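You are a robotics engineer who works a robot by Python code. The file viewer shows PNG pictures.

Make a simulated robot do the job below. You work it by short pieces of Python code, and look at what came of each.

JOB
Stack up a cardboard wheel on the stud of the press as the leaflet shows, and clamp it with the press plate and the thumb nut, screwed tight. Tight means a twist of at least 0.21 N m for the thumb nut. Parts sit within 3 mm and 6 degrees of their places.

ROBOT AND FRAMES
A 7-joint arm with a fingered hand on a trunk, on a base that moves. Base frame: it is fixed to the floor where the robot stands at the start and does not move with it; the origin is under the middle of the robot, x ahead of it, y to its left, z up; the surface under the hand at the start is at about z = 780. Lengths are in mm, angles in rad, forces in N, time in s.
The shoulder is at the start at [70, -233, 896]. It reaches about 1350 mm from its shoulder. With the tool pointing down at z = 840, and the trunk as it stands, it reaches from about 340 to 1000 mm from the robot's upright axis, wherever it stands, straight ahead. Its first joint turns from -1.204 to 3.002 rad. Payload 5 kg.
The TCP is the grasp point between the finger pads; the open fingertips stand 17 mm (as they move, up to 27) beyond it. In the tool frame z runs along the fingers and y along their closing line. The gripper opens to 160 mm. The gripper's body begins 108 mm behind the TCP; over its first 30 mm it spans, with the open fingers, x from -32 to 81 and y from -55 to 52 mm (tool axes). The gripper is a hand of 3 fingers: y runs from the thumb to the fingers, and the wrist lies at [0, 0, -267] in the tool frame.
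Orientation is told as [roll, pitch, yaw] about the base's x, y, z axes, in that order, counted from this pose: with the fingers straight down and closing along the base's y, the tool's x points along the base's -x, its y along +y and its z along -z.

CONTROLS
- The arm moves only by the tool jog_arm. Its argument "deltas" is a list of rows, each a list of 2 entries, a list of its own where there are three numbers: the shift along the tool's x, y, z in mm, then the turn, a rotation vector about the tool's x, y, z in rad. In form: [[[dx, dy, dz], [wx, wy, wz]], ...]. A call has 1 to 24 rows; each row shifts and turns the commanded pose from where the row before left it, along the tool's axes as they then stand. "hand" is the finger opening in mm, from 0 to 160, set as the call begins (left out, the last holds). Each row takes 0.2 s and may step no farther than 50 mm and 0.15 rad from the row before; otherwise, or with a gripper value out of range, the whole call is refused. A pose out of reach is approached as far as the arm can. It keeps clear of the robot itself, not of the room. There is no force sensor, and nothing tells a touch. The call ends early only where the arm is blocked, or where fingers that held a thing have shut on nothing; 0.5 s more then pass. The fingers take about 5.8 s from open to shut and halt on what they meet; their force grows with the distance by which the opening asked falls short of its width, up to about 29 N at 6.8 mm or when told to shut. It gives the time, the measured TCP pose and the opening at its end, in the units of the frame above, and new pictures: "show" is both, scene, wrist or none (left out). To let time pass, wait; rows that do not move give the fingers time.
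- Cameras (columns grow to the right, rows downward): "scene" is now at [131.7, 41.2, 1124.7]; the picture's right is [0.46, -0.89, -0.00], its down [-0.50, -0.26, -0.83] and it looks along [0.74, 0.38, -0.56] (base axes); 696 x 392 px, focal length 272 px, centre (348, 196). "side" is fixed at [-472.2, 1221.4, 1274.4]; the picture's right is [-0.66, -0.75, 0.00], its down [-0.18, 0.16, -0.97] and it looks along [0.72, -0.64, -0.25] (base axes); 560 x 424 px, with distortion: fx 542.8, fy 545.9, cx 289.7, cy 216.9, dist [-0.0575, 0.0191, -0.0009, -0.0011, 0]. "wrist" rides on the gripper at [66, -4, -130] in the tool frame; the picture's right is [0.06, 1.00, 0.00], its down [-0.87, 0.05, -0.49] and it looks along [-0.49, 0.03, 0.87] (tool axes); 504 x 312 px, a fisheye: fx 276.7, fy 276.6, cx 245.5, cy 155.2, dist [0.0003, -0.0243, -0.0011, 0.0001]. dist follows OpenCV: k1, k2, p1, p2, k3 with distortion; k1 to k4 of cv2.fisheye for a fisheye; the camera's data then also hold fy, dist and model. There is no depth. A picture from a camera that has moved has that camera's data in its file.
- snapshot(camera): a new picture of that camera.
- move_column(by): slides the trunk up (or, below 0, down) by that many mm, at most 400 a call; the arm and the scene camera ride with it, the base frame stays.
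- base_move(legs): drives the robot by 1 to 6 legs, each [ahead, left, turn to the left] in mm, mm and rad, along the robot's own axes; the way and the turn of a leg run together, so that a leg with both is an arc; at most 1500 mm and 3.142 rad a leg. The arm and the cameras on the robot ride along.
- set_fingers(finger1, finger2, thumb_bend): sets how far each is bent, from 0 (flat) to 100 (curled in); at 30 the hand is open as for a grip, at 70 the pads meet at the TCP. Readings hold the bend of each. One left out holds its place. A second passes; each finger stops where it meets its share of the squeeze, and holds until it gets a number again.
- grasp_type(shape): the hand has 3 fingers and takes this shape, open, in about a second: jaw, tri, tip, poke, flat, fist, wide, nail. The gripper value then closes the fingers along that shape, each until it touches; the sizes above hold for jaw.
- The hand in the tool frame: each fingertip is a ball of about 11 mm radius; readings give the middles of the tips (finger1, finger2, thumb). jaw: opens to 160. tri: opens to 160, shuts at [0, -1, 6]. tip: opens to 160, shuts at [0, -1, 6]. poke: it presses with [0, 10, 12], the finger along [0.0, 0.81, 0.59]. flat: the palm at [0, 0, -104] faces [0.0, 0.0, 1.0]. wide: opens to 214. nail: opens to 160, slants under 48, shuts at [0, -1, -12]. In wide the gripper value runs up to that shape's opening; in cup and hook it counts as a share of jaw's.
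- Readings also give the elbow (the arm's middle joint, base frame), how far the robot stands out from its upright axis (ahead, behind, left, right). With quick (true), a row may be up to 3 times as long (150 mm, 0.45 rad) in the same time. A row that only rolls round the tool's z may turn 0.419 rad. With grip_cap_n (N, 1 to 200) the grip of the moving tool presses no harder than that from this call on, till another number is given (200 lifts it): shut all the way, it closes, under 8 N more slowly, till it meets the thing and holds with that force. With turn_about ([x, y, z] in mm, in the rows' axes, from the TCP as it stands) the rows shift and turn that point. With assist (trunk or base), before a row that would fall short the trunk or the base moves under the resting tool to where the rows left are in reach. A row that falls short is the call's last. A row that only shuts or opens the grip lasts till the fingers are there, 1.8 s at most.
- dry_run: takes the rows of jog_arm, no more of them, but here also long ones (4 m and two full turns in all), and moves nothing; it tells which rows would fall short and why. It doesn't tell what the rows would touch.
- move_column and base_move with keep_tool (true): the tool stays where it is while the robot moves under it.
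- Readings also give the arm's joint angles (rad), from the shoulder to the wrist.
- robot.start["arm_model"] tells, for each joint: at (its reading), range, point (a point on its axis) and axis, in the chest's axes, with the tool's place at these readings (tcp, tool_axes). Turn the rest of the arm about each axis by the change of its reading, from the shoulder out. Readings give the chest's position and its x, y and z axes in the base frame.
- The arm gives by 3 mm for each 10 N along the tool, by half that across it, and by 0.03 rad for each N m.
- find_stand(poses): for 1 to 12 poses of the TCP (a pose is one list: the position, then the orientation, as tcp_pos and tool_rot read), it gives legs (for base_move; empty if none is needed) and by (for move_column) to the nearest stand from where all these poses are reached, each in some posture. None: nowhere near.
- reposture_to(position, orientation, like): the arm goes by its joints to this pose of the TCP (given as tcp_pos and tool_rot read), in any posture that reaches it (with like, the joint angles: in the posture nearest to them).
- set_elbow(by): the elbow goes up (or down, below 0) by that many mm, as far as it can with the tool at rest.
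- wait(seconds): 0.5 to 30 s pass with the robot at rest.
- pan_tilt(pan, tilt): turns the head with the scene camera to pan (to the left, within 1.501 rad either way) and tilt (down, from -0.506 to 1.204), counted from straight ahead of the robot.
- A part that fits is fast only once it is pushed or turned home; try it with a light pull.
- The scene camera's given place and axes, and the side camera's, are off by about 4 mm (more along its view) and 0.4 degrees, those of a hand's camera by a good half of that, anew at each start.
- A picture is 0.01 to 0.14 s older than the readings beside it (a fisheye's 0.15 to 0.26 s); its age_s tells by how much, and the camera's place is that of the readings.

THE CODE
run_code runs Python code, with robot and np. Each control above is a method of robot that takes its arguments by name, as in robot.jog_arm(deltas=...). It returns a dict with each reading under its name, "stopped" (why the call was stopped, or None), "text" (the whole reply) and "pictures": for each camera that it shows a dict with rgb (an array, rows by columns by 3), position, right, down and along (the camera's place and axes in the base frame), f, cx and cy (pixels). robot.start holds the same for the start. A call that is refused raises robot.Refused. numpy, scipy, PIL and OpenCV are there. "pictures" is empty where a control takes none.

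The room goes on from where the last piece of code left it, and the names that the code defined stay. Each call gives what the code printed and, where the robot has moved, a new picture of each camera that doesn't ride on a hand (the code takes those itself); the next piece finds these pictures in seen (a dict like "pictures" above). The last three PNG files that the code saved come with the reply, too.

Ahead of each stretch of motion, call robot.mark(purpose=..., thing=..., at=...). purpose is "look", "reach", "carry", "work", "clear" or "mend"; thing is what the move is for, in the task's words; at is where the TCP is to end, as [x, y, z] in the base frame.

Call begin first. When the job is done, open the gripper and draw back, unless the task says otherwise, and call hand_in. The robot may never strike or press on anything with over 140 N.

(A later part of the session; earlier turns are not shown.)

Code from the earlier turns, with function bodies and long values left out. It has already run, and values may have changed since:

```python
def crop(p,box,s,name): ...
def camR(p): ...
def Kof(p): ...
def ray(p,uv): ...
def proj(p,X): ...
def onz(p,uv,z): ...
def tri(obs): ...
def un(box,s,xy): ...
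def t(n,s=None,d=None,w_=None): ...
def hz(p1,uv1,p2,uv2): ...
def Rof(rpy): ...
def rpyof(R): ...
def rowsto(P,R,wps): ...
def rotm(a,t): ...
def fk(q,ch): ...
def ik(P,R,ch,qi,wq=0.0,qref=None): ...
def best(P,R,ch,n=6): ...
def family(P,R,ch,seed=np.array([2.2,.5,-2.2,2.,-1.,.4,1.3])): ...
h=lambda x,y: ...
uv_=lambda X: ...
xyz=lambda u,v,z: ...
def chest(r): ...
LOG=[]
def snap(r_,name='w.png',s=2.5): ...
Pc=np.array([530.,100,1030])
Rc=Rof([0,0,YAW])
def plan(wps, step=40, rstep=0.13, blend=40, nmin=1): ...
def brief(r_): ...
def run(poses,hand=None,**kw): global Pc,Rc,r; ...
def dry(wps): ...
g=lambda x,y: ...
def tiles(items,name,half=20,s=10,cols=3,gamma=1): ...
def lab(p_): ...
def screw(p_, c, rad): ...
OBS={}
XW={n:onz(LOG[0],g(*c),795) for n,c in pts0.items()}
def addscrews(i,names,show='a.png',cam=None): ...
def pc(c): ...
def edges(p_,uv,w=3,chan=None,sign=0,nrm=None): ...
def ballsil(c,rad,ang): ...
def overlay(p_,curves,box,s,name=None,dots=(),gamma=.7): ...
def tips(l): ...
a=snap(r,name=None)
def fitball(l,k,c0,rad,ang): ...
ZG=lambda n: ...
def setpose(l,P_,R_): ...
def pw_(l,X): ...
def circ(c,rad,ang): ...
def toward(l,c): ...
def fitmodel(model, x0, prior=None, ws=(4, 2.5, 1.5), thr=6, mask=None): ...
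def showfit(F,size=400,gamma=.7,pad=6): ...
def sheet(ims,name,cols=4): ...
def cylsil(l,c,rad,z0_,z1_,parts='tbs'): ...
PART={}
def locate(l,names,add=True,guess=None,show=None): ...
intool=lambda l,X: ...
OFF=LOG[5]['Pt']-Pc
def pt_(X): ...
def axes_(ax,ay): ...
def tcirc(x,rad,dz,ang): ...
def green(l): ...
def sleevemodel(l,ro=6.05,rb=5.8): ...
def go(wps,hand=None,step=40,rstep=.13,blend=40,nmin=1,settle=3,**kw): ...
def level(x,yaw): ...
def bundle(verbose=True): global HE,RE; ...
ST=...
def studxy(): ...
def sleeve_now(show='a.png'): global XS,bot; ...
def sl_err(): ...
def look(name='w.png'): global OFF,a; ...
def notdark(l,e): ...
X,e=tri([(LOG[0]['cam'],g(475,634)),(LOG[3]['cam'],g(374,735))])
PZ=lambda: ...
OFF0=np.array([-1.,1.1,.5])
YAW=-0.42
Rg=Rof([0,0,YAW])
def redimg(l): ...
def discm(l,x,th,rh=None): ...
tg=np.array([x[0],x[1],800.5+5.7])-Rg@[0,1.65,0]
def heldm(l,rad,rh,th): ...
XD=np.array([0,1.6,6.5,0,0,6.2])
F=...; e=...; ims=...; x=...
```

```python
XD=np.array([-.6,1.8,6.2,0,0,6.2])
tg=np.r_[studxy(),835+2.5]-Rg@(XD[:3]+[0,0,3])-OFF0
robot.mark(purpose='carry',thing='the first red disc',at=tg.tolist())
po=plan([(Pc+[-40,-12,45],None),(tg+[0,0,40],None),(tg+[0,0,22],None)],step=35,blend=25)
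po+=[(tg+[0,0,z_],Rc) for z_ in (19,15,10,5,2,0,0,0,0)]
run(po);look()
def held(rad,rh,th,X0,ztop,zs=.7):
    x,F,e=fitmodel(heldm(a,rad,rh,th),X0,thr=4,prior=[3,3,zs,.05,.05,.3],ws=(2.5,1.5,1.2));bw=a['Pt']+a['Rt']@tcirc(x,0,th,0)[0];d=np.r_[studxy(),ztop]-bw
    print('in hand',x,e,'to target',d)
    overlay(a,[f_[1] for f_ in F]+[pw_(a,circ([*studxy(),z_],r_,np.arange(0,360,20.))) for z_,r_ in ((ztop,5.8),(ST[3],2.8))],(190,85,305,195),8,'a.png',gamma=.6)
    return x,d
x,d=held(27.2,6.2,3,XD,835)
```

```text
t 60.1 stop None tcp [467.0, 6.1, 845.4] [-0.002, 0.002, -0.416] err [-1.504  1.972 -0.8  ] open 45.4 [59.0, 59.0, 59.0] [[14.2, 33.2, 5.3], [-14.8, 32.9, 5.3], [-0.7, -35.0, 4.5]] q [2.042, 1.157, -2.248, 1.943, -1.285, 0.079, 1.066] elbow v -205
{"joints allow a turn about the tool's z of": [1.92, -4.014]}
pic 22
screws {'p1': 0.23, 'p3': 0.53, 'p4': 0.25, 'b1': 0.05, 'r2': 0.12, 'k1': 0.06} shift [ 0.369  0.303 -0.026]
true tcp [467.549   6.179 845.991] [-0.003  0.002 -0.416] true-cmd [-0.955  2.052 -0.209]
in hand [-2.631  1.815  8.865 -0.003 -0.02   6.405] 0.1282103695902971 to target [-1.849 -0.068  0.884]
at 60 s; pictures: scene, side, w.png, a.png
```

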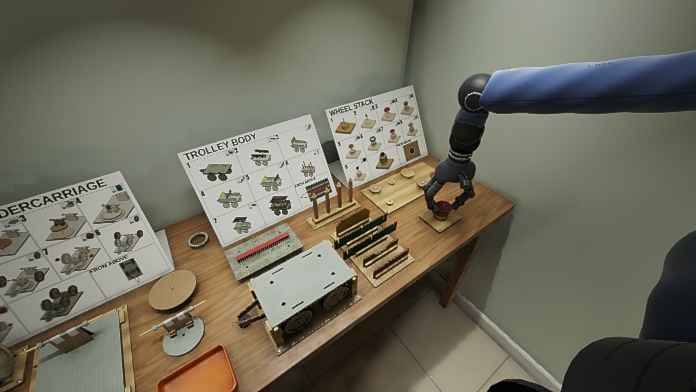

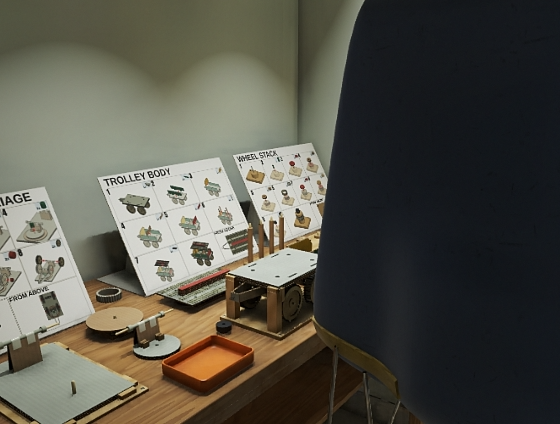

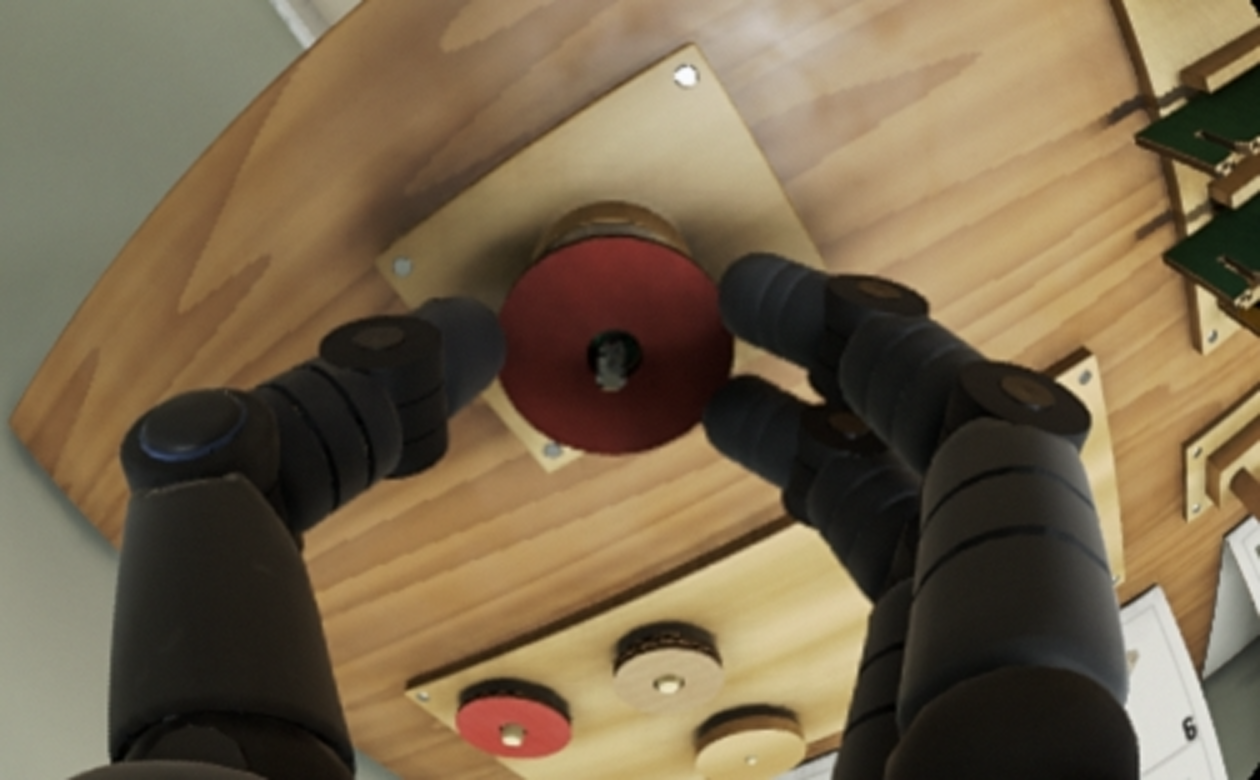

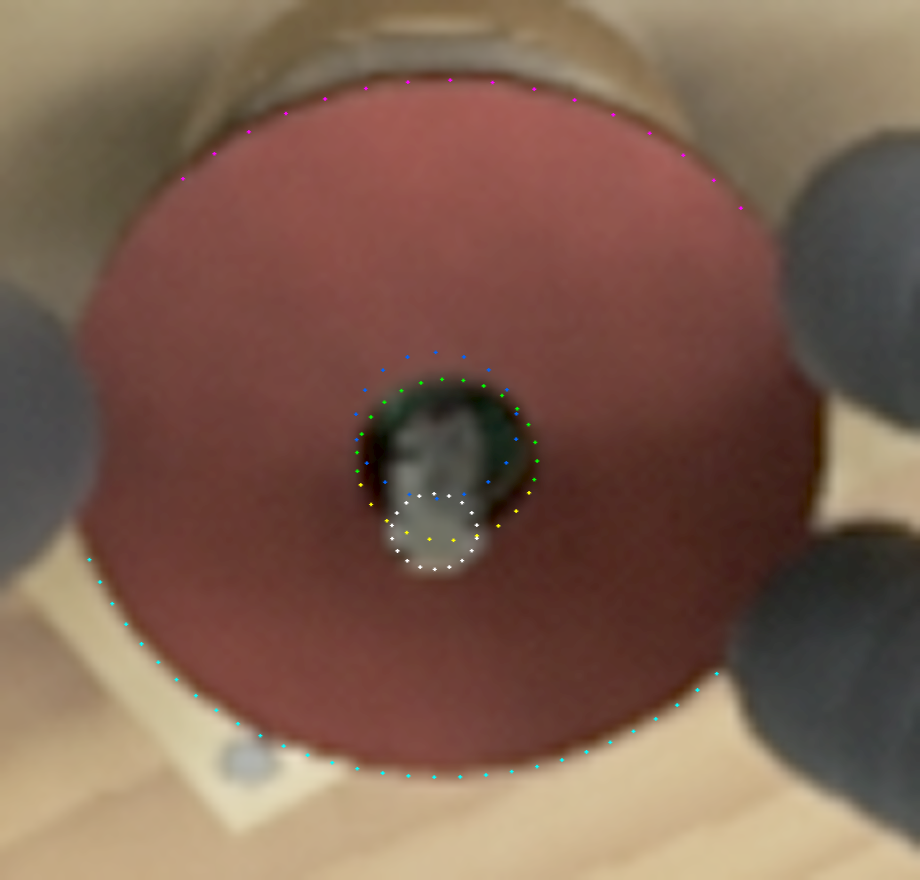

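```python
def redimg(l):
    im=(l['rgb'].astype(float)/255)**2.2+1e-3;q=np.clip((im[...,0]-im[...,1])/(im[...,0]+im[...,1]),0,1)*255;return dict(l,rgb=np.dstack([q,q,q]).astype(np.uint8))
def redfit(l,X0):
    lr=redimg(l)
    x,F,e=fitmodel(lambda x:[(lr,pt_(tcirc(x,x[5],0,an))) for an in (np.linspace(128,250,30),np.linspace(-72,48,30),np.linspace(84,98,4))],np.r_[X0[:5],27.15],prior=[5,5,.01,.1,.1,3],thr=4,ws=(4,2,1.5));return x
print(redfit(LOG[21],XD),redfit(a,XD))
def terr(bt,z): 
    d=np.r_[studxy(),z]-(a['Pt']+a['Rt']@bt);print('to target',d);return d
BT=np.array([-.6,1.75,9.2]);d=terr(BT,835)
c=(d+(OFF-OFF0)*.4)*[1,1,0]
robot.mark(purpose='carry',thing='the first red disc',at=[468,5,821])
run([(Pc+c+[0,0,z_],Rc) for z_ in (0,-.5,-1.5,-2.7,-4,-5.2,-5.2,-5.2)])
look(None);d=terr(BT,835);print(redfit(a,XD));overlay(a,[],(190,85,305,195),8,'a.png',gamma=.6);
```

```text
[-0.351  1.803  6.2   -0.016 -0.009 27.149] [-0.005  1.573  6.2   -0.046 -0.01  26.732]
to target [ 0.01  -0.893 -1.784]
t 61.8 stop None tcp [468.5, 4.4, 842.7] [0.0, 0.0, -0.416] err [-0.032  0.784  1.7  ] open 45.8 [59.0, 59.0, 59.0] [[15.1, 31.8, 6.0], [-14.8, 32.9, 5.3], [0.5, -34.9, 5.2]] q [2.035, 1.157, -2.246, 1.937, -1.278, 0.077, 1.061] elbow v -208
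{"joints allow a turn about the tool's z of": [1.92, -4.014]}
pic 23
screws {'p1': 0.12, 'p3': 0.52, 'p4': 0.17, 'r2': 0.18, 'k1': 0.11} shift [-0.673  0.378  0.065]
true tcp [467.972   5.622 843.057] [-0.002 -0.    -0.416] true-cmd [-0.56   2.007  2.057]
to target [-0.437 -0.34   1.146]
[-0.965  0.892  6.2   -0.057  0.017 27.205]
at 62 s; pictures: scene, side, a.png
```

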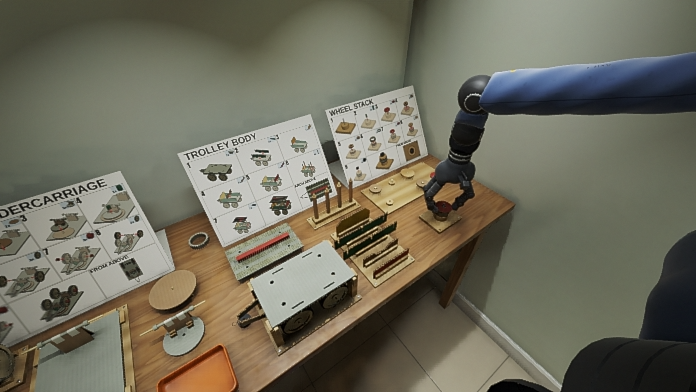

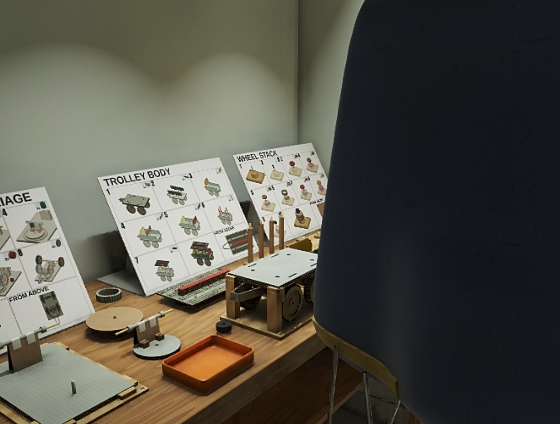

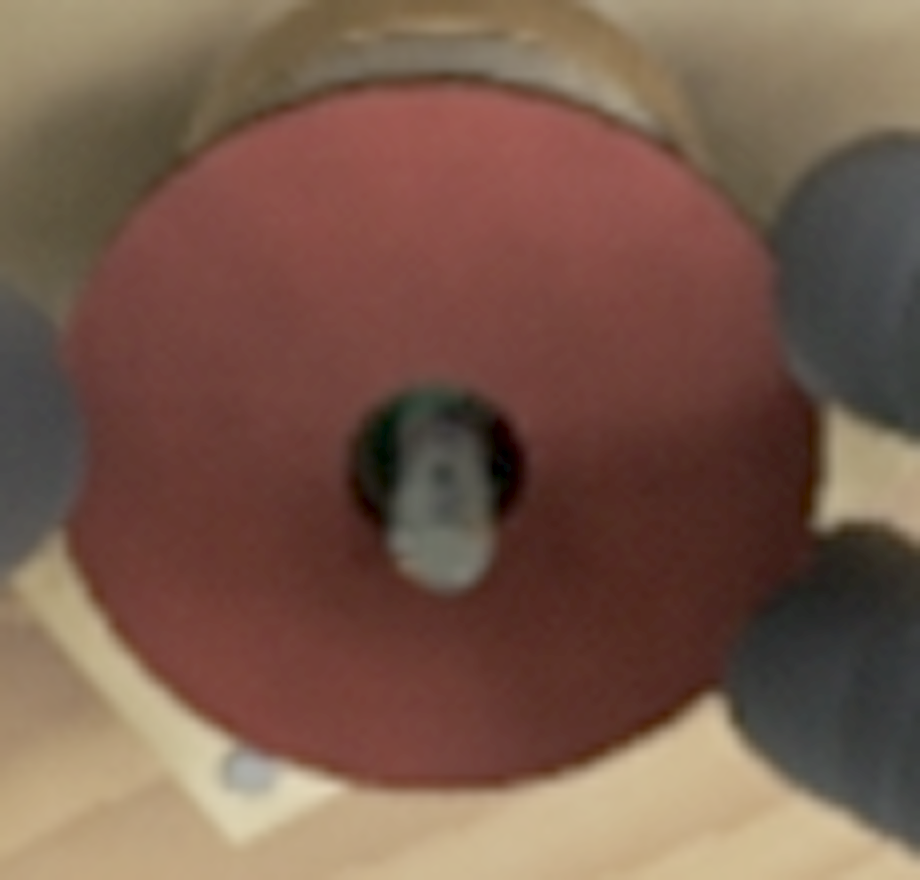

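```python
def wiggle(c0,rad=.9,n=8,a0=0,dz=0):
    return [(c0+[rad*np.cos(t_),rad*np.sin(t_),dz*(k+1)/n],Rc) for k,t_ in enumerate(a0+np.arange(n)*2*np.pi/(n-1))]+[(c0+[0,0,dz],Rc)]*3
robot.mark(purpose='work',thing='the first red disc',at=[468,5,840])
run(wiggle(Pc+[-.2,0,0],a0=np.pi/2))
look(None);d=terr(BT,835);print(redfit(a,XD));overlay(a,[],(190,85,305,195),8,'a.png',gamma=.6);
```

```text
t 64.1 stop None tcp [467.5, 5.0, 843.2] [0.0, 0.0, -0.416] err [-0.832  1.384  2.2  ] open 46.2 [59.0, 59.0, 59.0] [[15.0, 32.7, 6.7], [-14.8, 32.9, 5.3], [0.5, -34.9, 5.2]] q [2.033, 1.159, -2.243, 1.939, -1.281, 0.077, 1.063] elbow v -209
{"joints allow a turn about the tool's z of": [1.92, -4.014]}
pic 24
screws {'p1': 0.15, 'p3': 0.54, 'p4': 0.17, 'b1': 0.21, 'r2': 0.3, 'k1': 0.05} shift [0.174 0.335 0.398]
true tcp [467.661   5.575 843.587] [-0.001 -0.    -0.416] true-cmd [-0.671  1.96   2.587]
to target [-0.127 -0.296  0.616]
[-0.817  1.105  6.2   -0.055  0.012 27.113]
at 64 s; pictures: scene, side, a.png
```

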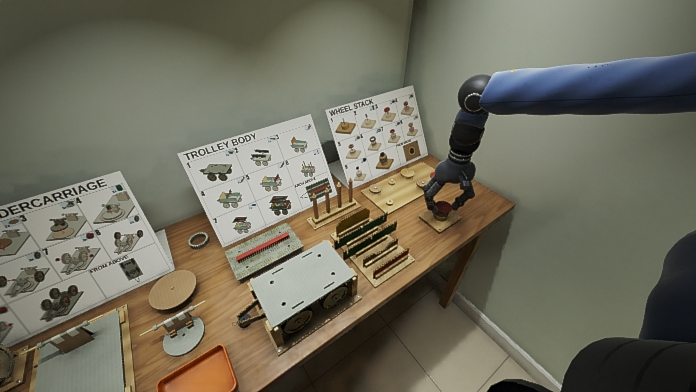

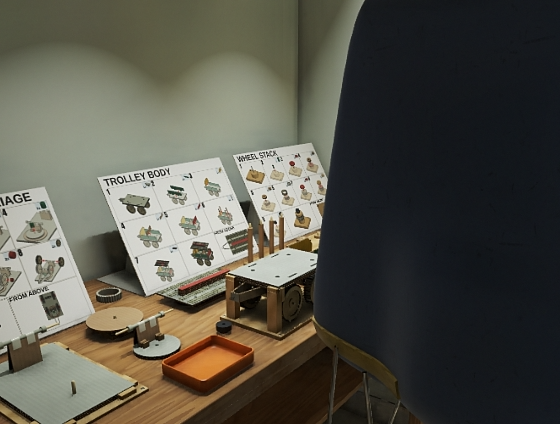

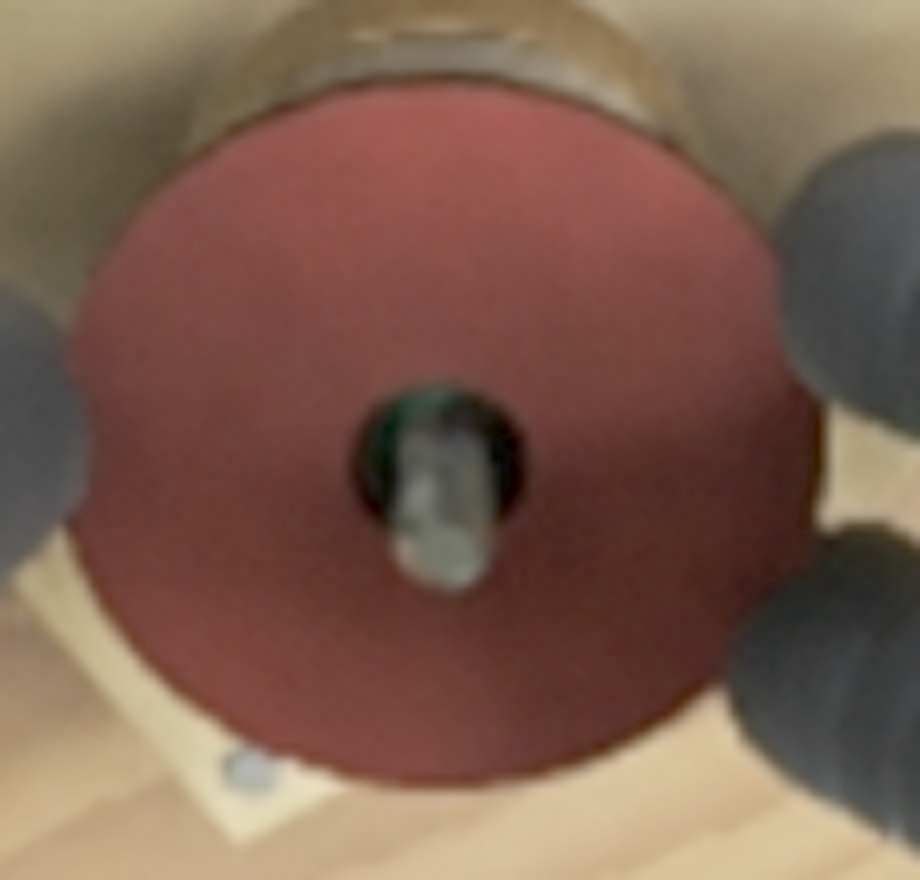

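```python
for k in list(OBS):
    if k[0]>=22 and k[1]=='p3': del OBS[k]
bundle(False)
L4=[LOG[i] for i in (3,5,9,10,18)]
AN,F,e=fitmodel(lambda x:sum([cylsil(l,x[:2],x[4],x[2],x[3],'tb')+[(l,pw_(l,circ([x[0],x[1],x[3]],x[4],toward(l,x[:3])+np.linspace(-70,70,14))))] for l in L4],[]),[*studxy(),PZ(),PZ()+19.8,23.3],thr=3,ws=(2,1.5));print('anvil',AN,e)
ST,F,e=fitmodel(lambda x:sum([cylsil(l,x[:2],x[4],x[2],x[3],'tbs') for l in L4[:3]],[]),[*studxy(),PZ()+20,PZ()+58.9,2.8],ws=(2.5,1.5));print('stud',ST,e)
def avg(n=8):
    return np.mean([robot.snapshot(camera='wrist')['pictures']['wrist']['rgb'].astype(float) for k in range(n)],0)
A=dict(a,rgb=avg().astype(np.uint8))
overlay(A,[pw_(a,circ([*studxy(),z_],r_,np.arange(0,360,15.))) for z_,r_ in ((839.5,6.2),(ST[3],2.8))],(228,122,266,162),24,'a.png',gamma=.5)
tiles([(LOG[17],g(725,680)),(LOG[22],g(513,725)),(LOG[22],g(668,675)),(LOG[22],g(750,745)),(LOG[7],g(583,625)),(LOG[21],g(100,385))],'b.png',half=36,s=6,gamma=.5)
```

```text
HE [  67.854   -2.534 -131.363] rot [ 0.001  0.001 -0.002] rms 0.076 press [468.844   6.424 791.779] board z 788.75
anvil [468.85    6.47  791.539 811.24   23.248] 0.1910194796761494
stud [468.888   6.64  812.606 850.686   2.814] 0.09302973839748446
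at 64 s; pictures: a.png, b.png
```

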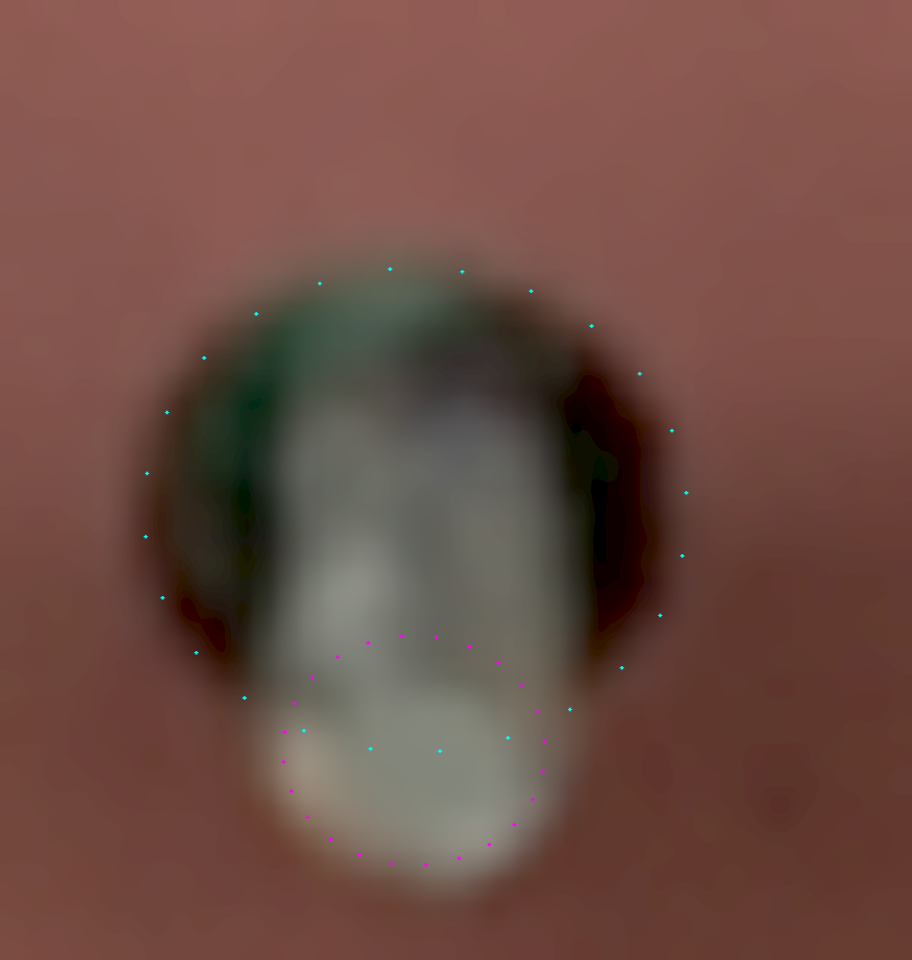

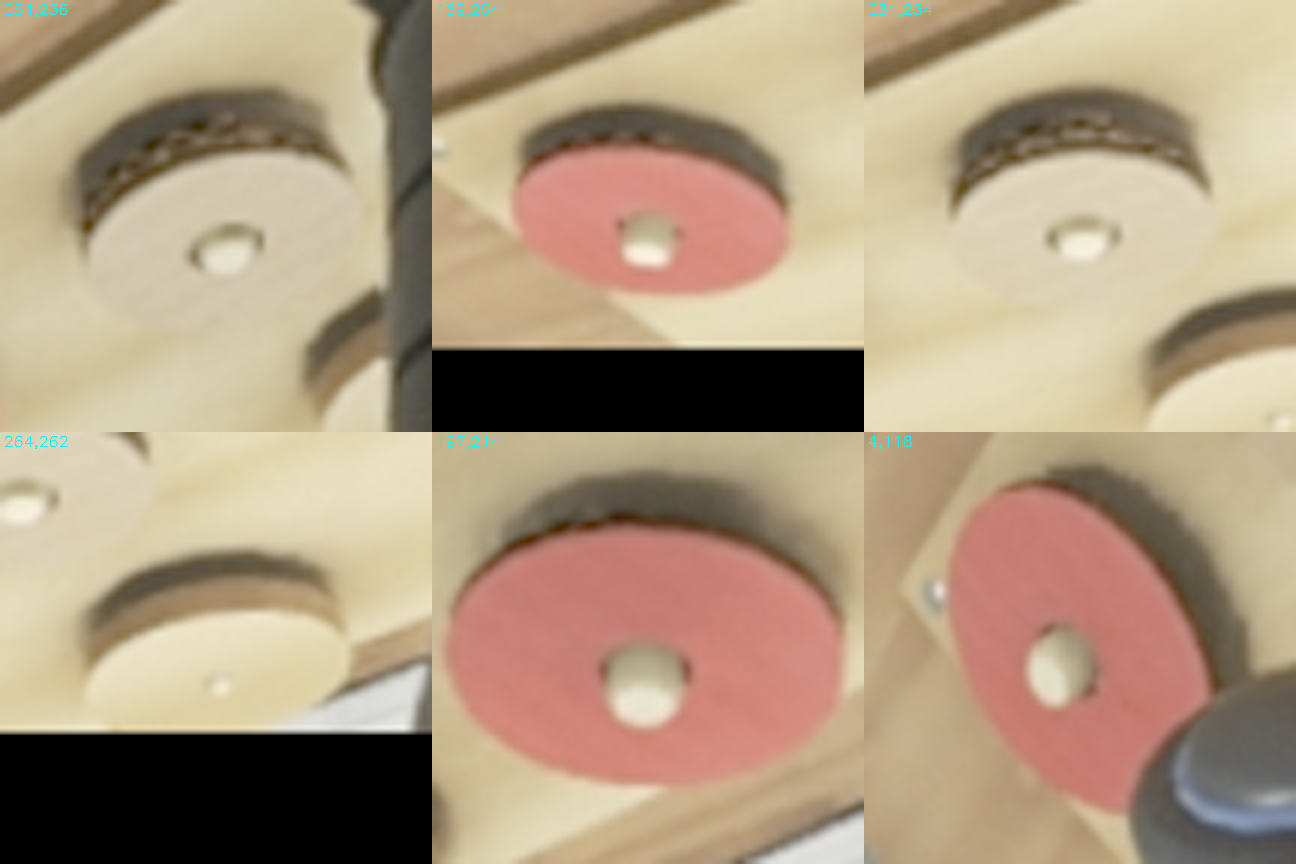

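```python
def spiral(c0,rmax=1.4,n=14,dz=0,a0=0,per=6):
    o=[(c0,Rc)]
    for k in range(n):
        rr=rmax*(.4+.6*k/(n-1));t_=a0+k*2*np.pi/per;o.append((c0+[rr*np.cos(t_),rr*np.sin(t_),dz*(k+1)/n],Rc))
    return o+[(c0+[0,0,dz],Rc)]*3
c0=Pc+Rc@[.4,0,0]+[0,0,2.8]
run(spiral(c0,dz=-2.2))
look(None);BT=np.array([-.6,1.6,9.3]);d=terr(BT,835.6);print(redfit(a,XD));overlay(a,[],(190,85,305,195),8,'a.png',gamma=.6);
```

```text
t 67.8 stop None tcp [467.7, 4.2, 841.9] [0.0, 0.0, -0.416] err [-0.267  0.421  0.3  ] open 46.4 [59.0, 59.0, 59.0] [[15.0, 32.7, 6.7], [-14.8, 32.9, 5.3], [0.5, -34.9, 5.2]] q [2.03, 1.161, -2.238, 1.939, -1.285, 0.075, 1.061] elbow v -208
{"joints allow a turn about the tool's z of": [1.92, -4.014]}
pic 25
screws {'p1': 0.13, 'p3': 0.41, 'p4': 0.12, 'b1': 0.09, 'r2': 0.19, 'k1': 0.07} shift [-0.288  0.415  1.087]
true tcp [467.291   4.767 843.211] [-0.001  0.001 -0.416] true-cmd [-0.676  0.988  1.611]
to target [0.337 0.522 1.69 ]
[-0.937  1.233  6.2   -0.057  0.02  27.161]
at 68 s; pictures: scene, side, a.png
```

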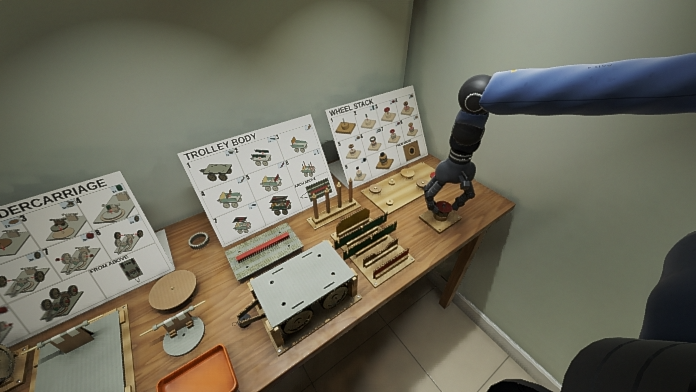

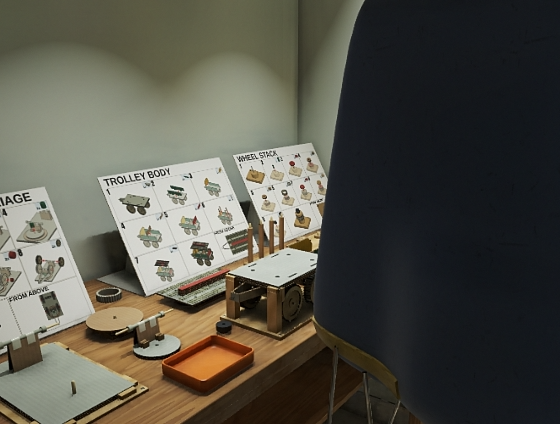

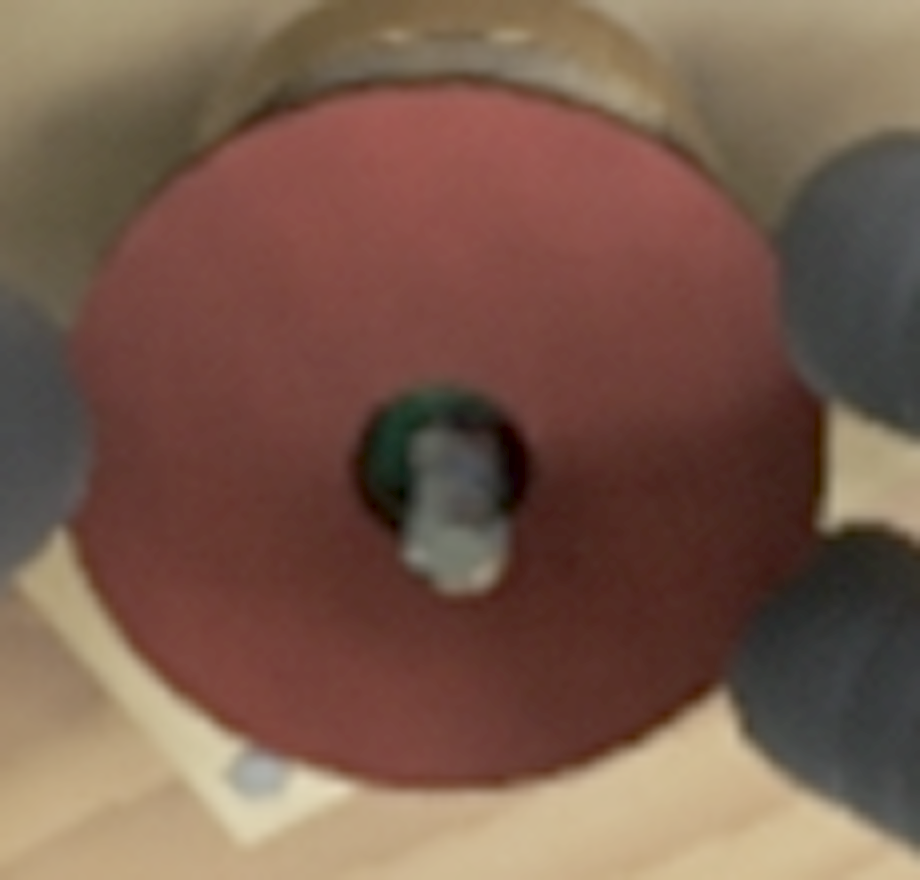

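```python
def luma(l):
    y=(l['rgb'].astype(float)@[.299,.587,.114]);return dict(l,rgb=np.dstack([y,y,y]).astype(np.uint8))
def rimfit(l,ztop,rad,th,rh=None,show=True):
    ll=luma(l);t_=toward(l,[*studxy(),0])
    def m(x):
        o=[(ll,pw_(l,circ([x[0],x[1],ztop],x[2],t_+np.linspace(110,232,30)))),(ll,pw_(l,circ([x[0],x[1],ztop-th],x[2],t_+np.linspace(-45,60,24)))),(ll,pw_(l,circ([x[0],x[1],ztop],x[2],t_+np.linspace(262,276,5))))]
        if rh:o.append((ll,pw_(l,circ([x[3],x[4],ztop],x[5],t_+np.linspace(-130,130,26)))))
        return o
    x,F,e=fitmodel(m,[*studxy(),rad,*studxy(),rh or 1],prior=[9,9,9,9,9,1],thr=4,ws=(2.5,1.5,1.2))
    print('rim off (tool xy)',(np.r_[x[:2]-studxy(),0]@l['Rt'])[:2],'r',x[2].round(2),'hole off',(np.r_[x[3:5]-studxy(),0]@l['Rt'])[:2],'r',x[5].round(2))
    return x,F
ims=[]
for l in LOG[22:26]:
    x,F=rimfit(l,838.5,27.2,2.8,6.2);ims+=showfit(F,600,gamma=.6)
sheet(ims,'a.png',2)
```

```text
rim off (tool xy) [-0.273  0.657] r 27.34 hole off [-0.734  0.863] r 6.35
rim off (tool xy) [-1.032 -0.122] r 26.9 hole off [-0.705 -0.246] r 6.28
rim off (tool xy) [-0.91  -0.063] r 26.92 hole off [-0.462 -0.225] r 6.26
rim off (tool xy) [-0.852 -0.754] r 26.9 hole off [-0.426 -0.881] r 6.22
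at 68 s; pictures: a.png
```

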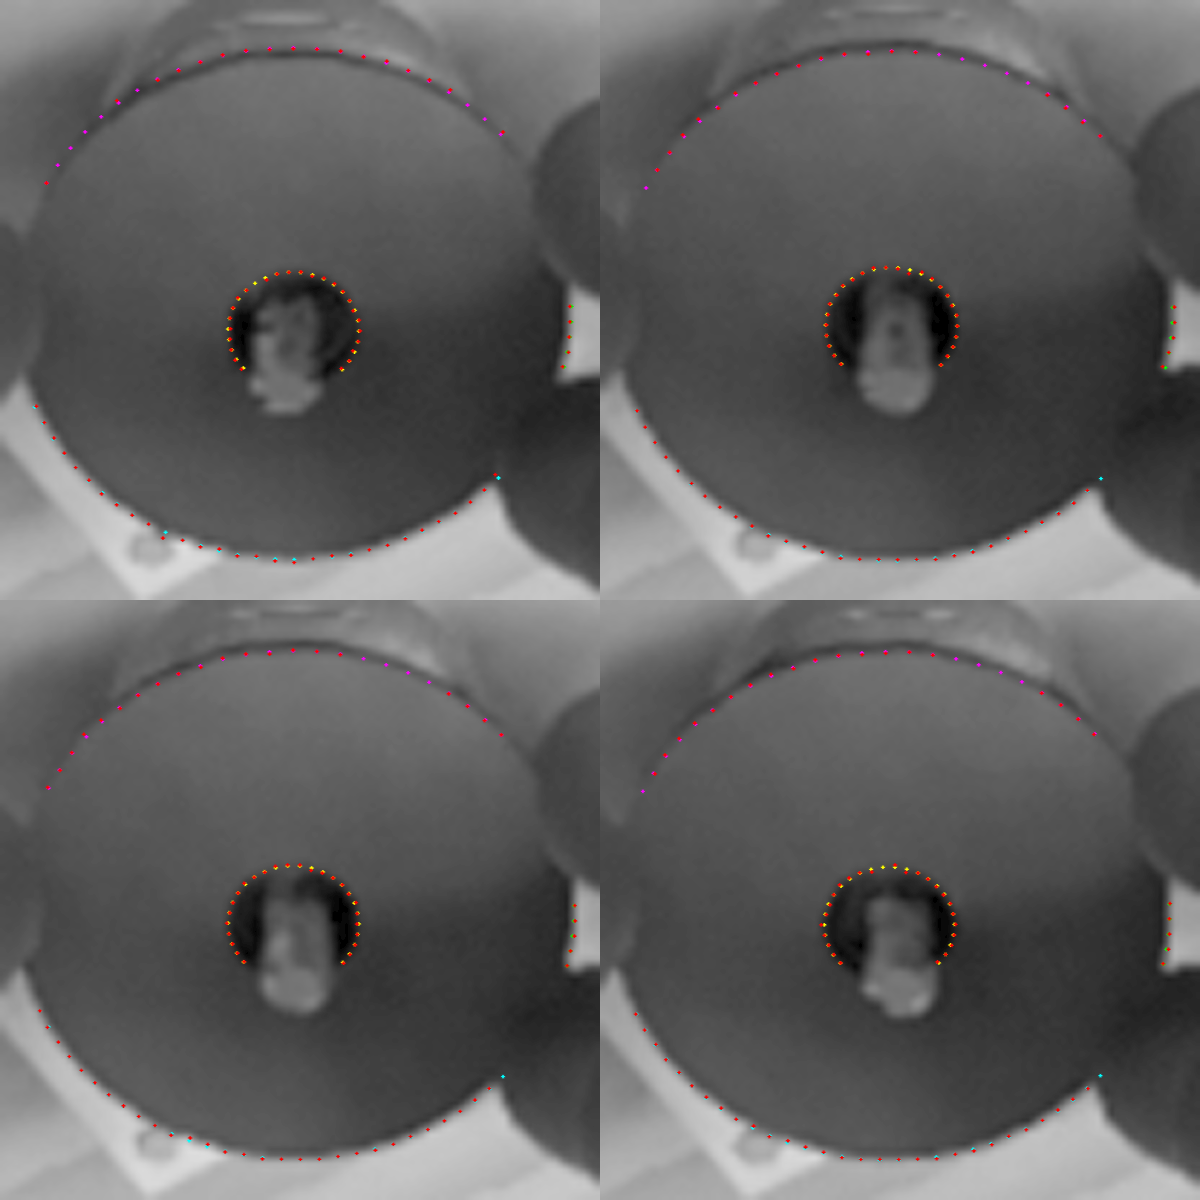

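```python
run([(Pc+Rc@np.array(v_),Rc) for v_ in ([.3,.6,-.3],[.6,1.0,-.3],[1.,1.1,0],[1.4,1.1,.2],[1.4,1.1,.4],[1.4,1.1,.4],[1.4,1.1,.4])])
look(None);print(redfit(a,XD));x,F=rimfit(a,838.5,27.2,2.8,6.2);overlay(a,[],(190,85,305,195),8,'a.png',gamma=.6);
```

```text
t 69.3 stop None tcp [466.1, 6.9, 842.0] [-0.002, 0.002, -0.419] err [-1.037  1.546  0.8  ] open 46.1 [59.0, 59.0, 59.0] [[15.0, 32.7, 6.7], [-14.8, 32.9, 5.3], [0.5, -34.9, 5.2]] q [2.04, 1.154, -2.258, 1.944, -1.272, 0.075, 1.07] elbow v -207
{"joints allow a turn about the tool's z of": [1.92, -4.014]}
pic 26
screws {'p1': 0.12, 'p3': 0.04, 'p4': 0.08, 'r2': 0.06, 'k1': 0.15} shift [ 0.356 -0.052 -0.419]
true tcp [466.839   7.087 840.747] [-0.002  0.001 -0.417] true-cmd [-0.299  1.733 -0.453]
[-0.559  1.186  6.2   -0.043  0.01  26.981]
rim off (tool xy) [1.166 0.975] r 26.94 hole off [2.024 0.124] r 5.89
at 69 s; pictures: scene, side, a.png
```

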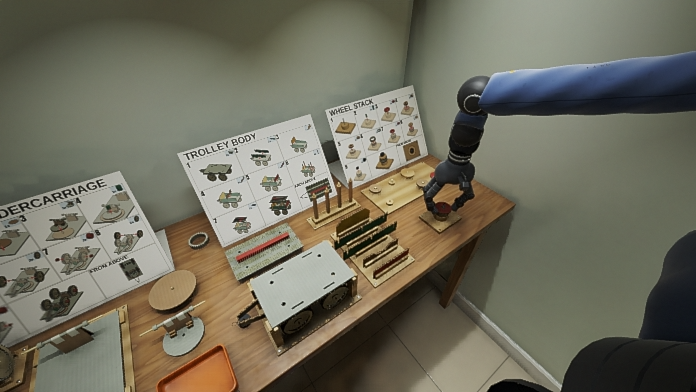

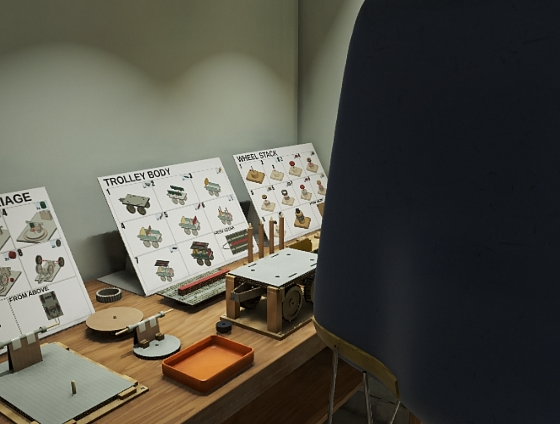

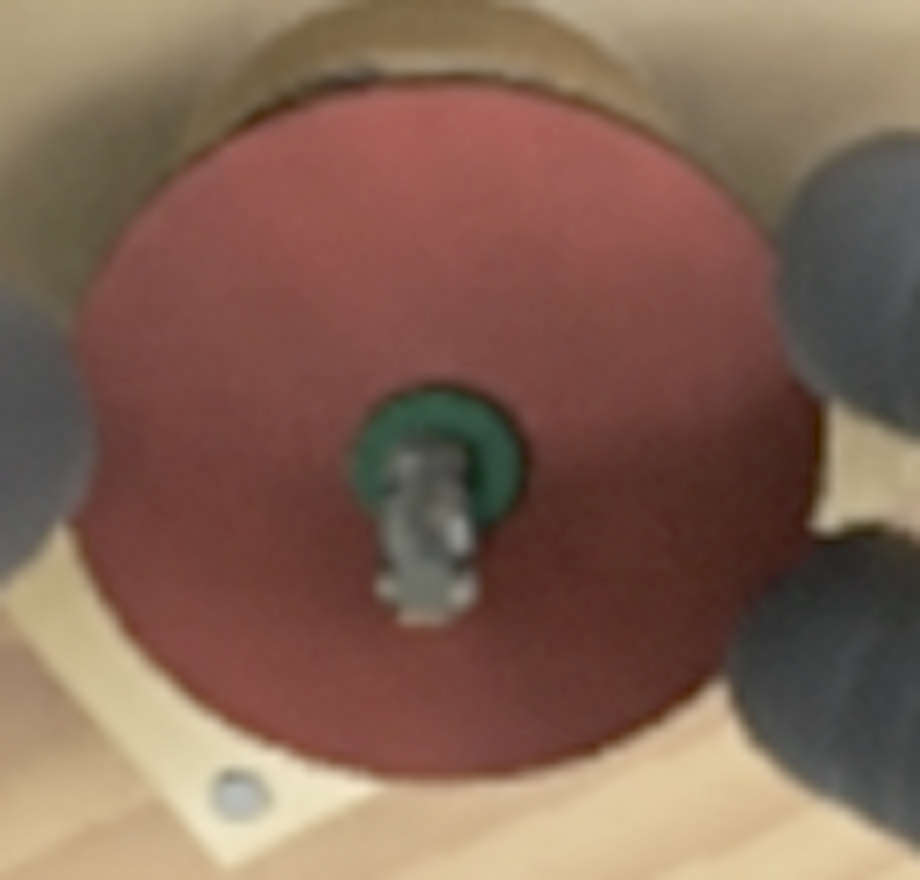

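```python
robot.mark(purpose='carry',thing='the first red disc',at=[467,6,820])
tg=Pc+Rc@[-.1,-.5,0];tg[2]=820.0
go([(tg,None)],step=6,settle=2)
look();print(redfit(a,XD));overlay(a,[],(190,85,305,195),8,'a.png',gamma=.6);
ims=[]
for n,ls in [('coreA',(16,17,19,20,21)),('coreB',(10,17,22,19,21))]:
    x,F,e=fitmodel(lambda x:[(LOG[i],pw_(LOG[i],circ(x[:3],x[3],np.arange(0,360,8.)))) for i in ls]+[(LOG[i],pw_(LOG[i],circ(x[:3],x[4],np.arange(0,360,20.)))) for i in ls[3:]],np.r_[PART[n][:4],6.3],thr=4,ws=(1.5,1));print(n,x,e);PART[n]=x;ims+=showfit(F,260)
sheet(ims,'b.png',5)
```

```text
t 71.0 stop None tcp [464.9, 5.5, 820.0] [-0.001, -0.001, -0.418] err [-2.125  0.643  0.   ] open 46.1 [59.0, 59.0, 59.0] [[15.0, 32.7, 6.7], [-14.8, 32.9, 5.3], [0.5, -34.9, 5.2]] q [2.005, 1.154, -2.258, 1.937, -1.246, 0.052, 1.063] elbow v -205
{"joints allow a turn about the tool's z of": [1.92, -4.014]}
pic 27
screws {'p1': 0.11, 'p3': 0.04, 'b1': 0.18, 'r2': 0.13, 'k1': 0.03} shift [ 0.518 -0.502 -0.144]
true tcp [465.752   5.856 820.567] [-0.002 -0.    -0.417] true-cmd [-1.273  1.     0.567]
[-0.888  1.366  6.2   -0.01  -0.004 27.335]
coreA [672.502 148.956 806.002  22.617   6.278] 0.19980726605546295
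coreB [631.205 -29.227 805.886  22.631   6.199] 0.18681866451275875
at 71 s; pictures: scene, side, w.png, a.png, b.png
```

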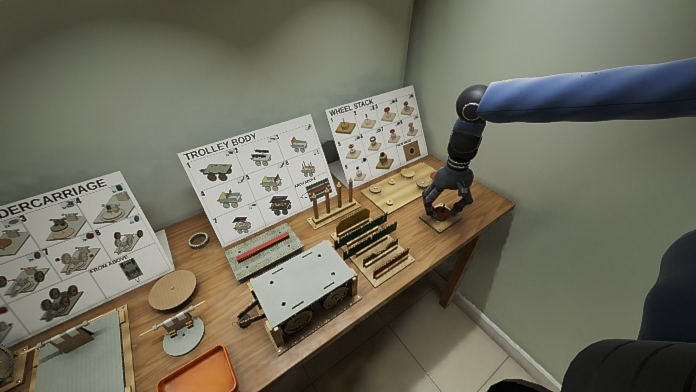

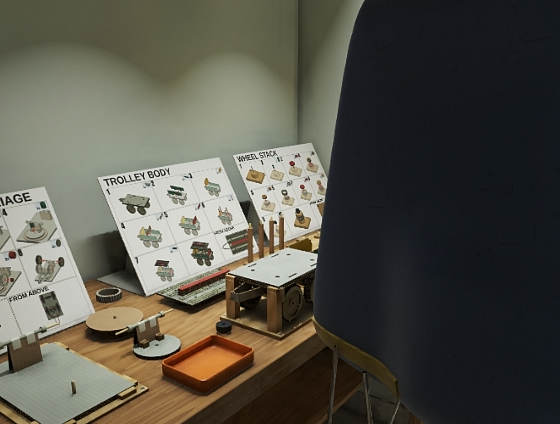

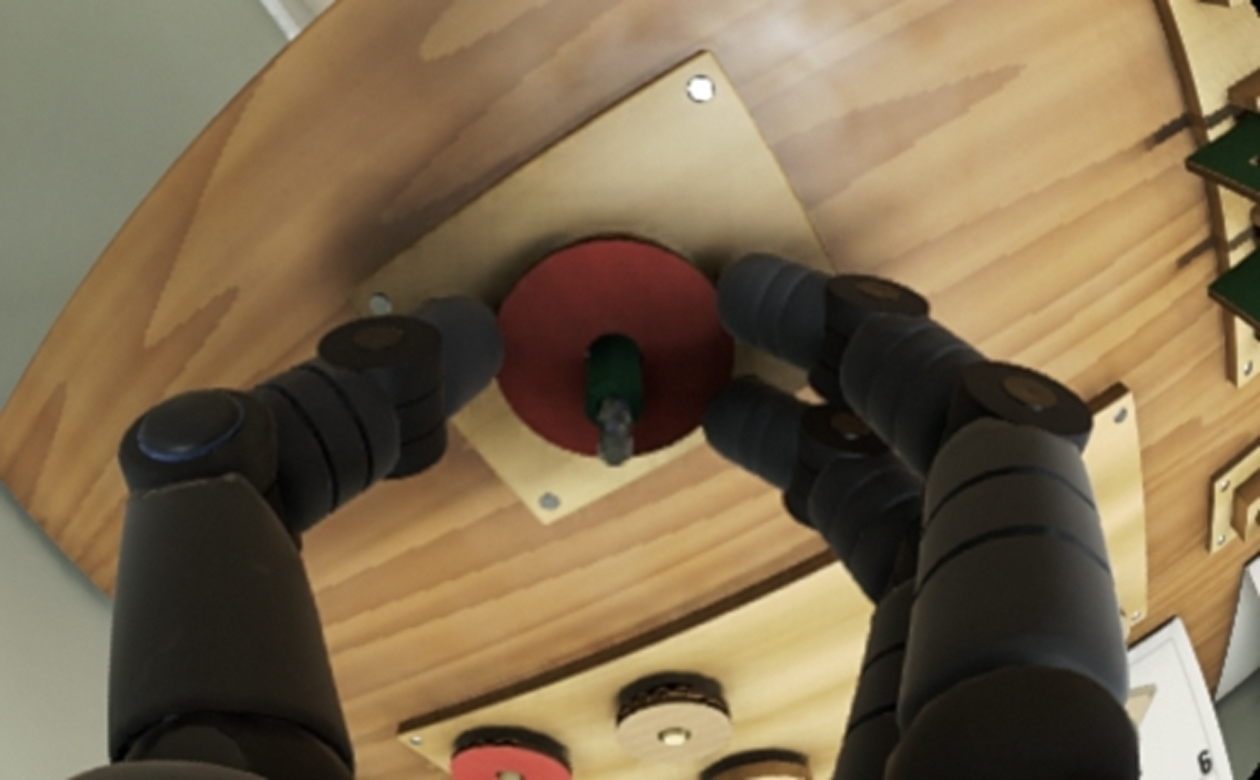

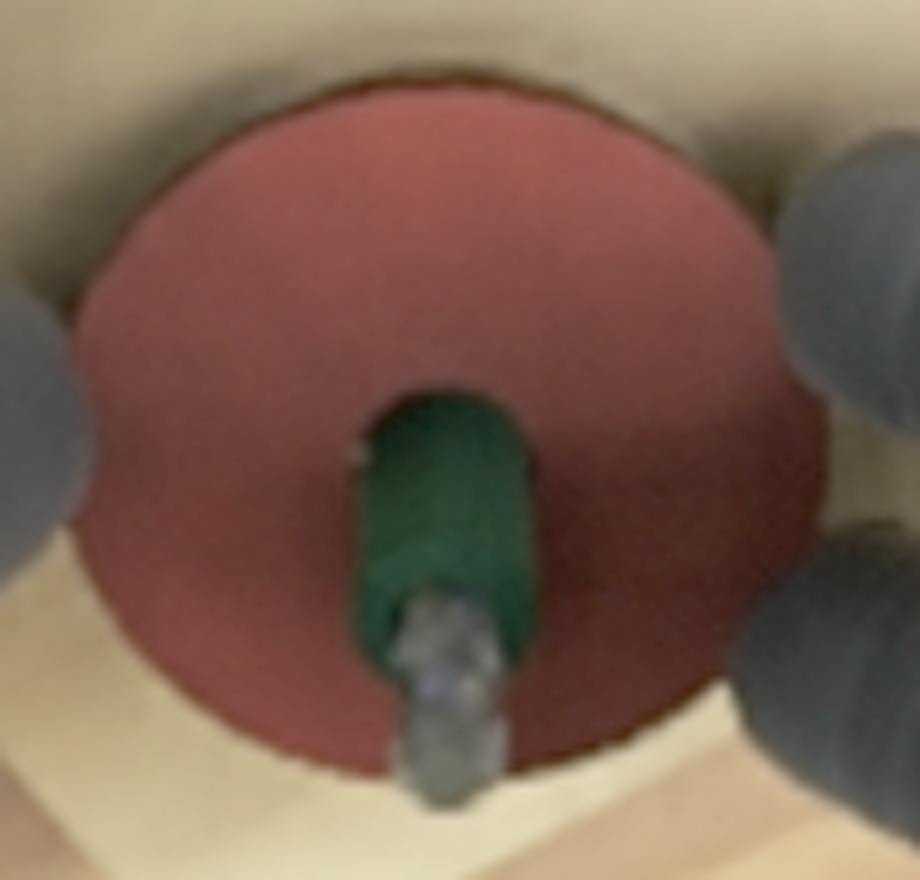

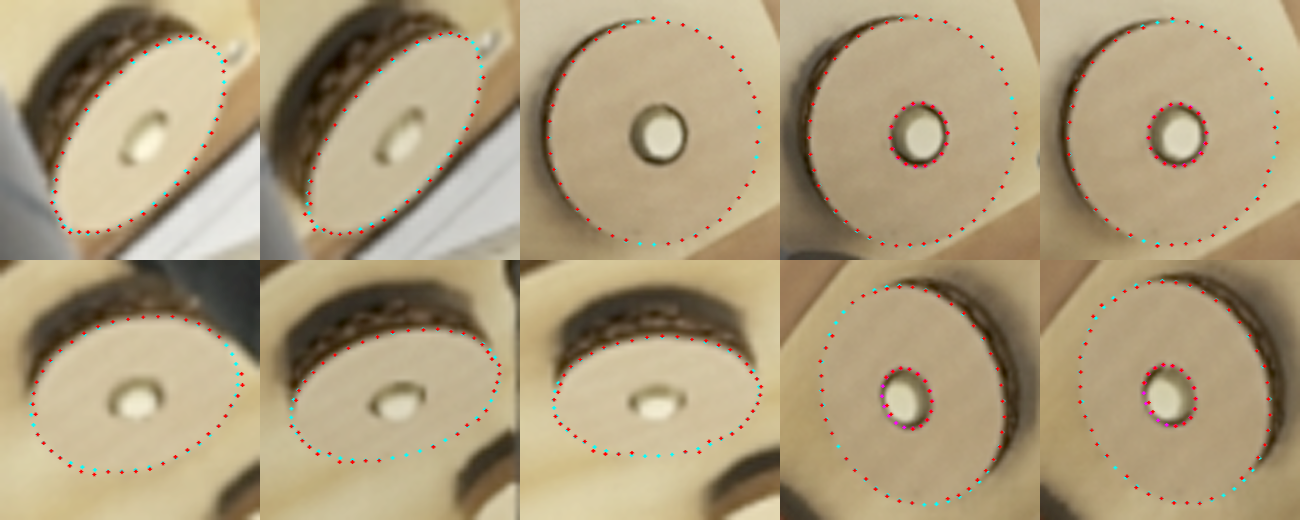

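```python
robot.mark(purpose='clear',thing='the first red disc',at=[467,5,885])
run([(Pc,Rc)],hand=57)
x=PART['coreB'];tg=np.array([x[0],x[1],811.0])-Rg@[-.7,1.9,0]
robot.mark(purpose='reach',thing='the first core disc',at=tg.tolist())
go([(Pc+[0,0,72],None),(tg-OFF0+[-10,2,72],None),(tg-OFF0+[0,0,22],None)],step=32,blend=22,settle=2)
look()
def corefit(l,x,th=7.5):
    t_=toward(l,x[:3]);ll=luma(l)
    y,F,e=fitmodel(lambda y:[(l,pw_(l,circ([y[0],y[1],x[2]],y[2],t_+np.linspace(70,290,34)))),(l,pw_(l,circ([y[0],y[1],x[2]],y[2],t_+np.linspace(-50,50,16)))),(ll,pw_(l,circ([y[0],y[1],x[2]],y[3],np.arange(0,360,15.))))],[x[0],x[1],x[3],x[4]],thr=4,ws=(1.5,1.2,1));print(y,e,'in tool',intool(l,[y[0],y[1],x[2]]));return y,F
y,F=corefit(a,x);sheet(showfit(F,600),'a.png',1)
```

```text
t 72.2 stop None tcp [464.2, 4.8, 820.3] [-0.002, 0.003, -0.418] err [-2.825 -0.057  0.3  ] open 56.3 [56.0, 56.0, 56.0] [[14.9, 37.9, 6.7], [-14.7, 38.4, 6.2], [-0.4, -39.6, 5.4]] q [2.005, 1.154, -2.26, 1.937, -1.246, 0.052, 1.063] elbow v -209
{"joints allow a turn about the tool's z of": [1.92, -4.014]}
t 74.8 stop None tcp [630.9, -31.0, 831.9] [-0.003, 0.0, -0.416] err [ 0.109  0.777 -0.6  ] open 56.9 [56.0, 56.0, 56.0] [[14.9, 37.9, 6.7], [-14.8, 39.3, 7.0], [-0.4, -39.6, 5.4]] q [1.913, 0.911, -2.231, 1.497, -1.203, 0.229, 0.894] elbow v -169
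{"joints allow a turn about the tool's z of": [2.094, -3.84]}
pic 28
screws {'b2': 0.14, 'b3': 0.16} shift [-0.519 -0.325  0.372]
true tcp [630.589 -30.694 832.519] [-0.002  0.002 -0.418] true-cmd [-0.202  1.083  0.019]
[631.061 -28.778  22.637   6.334] 0.1106727314502326 in tool [ 0.286  1.995 26.63 ]
at 75 s; pictures: scene, side, w.png, a.png
```

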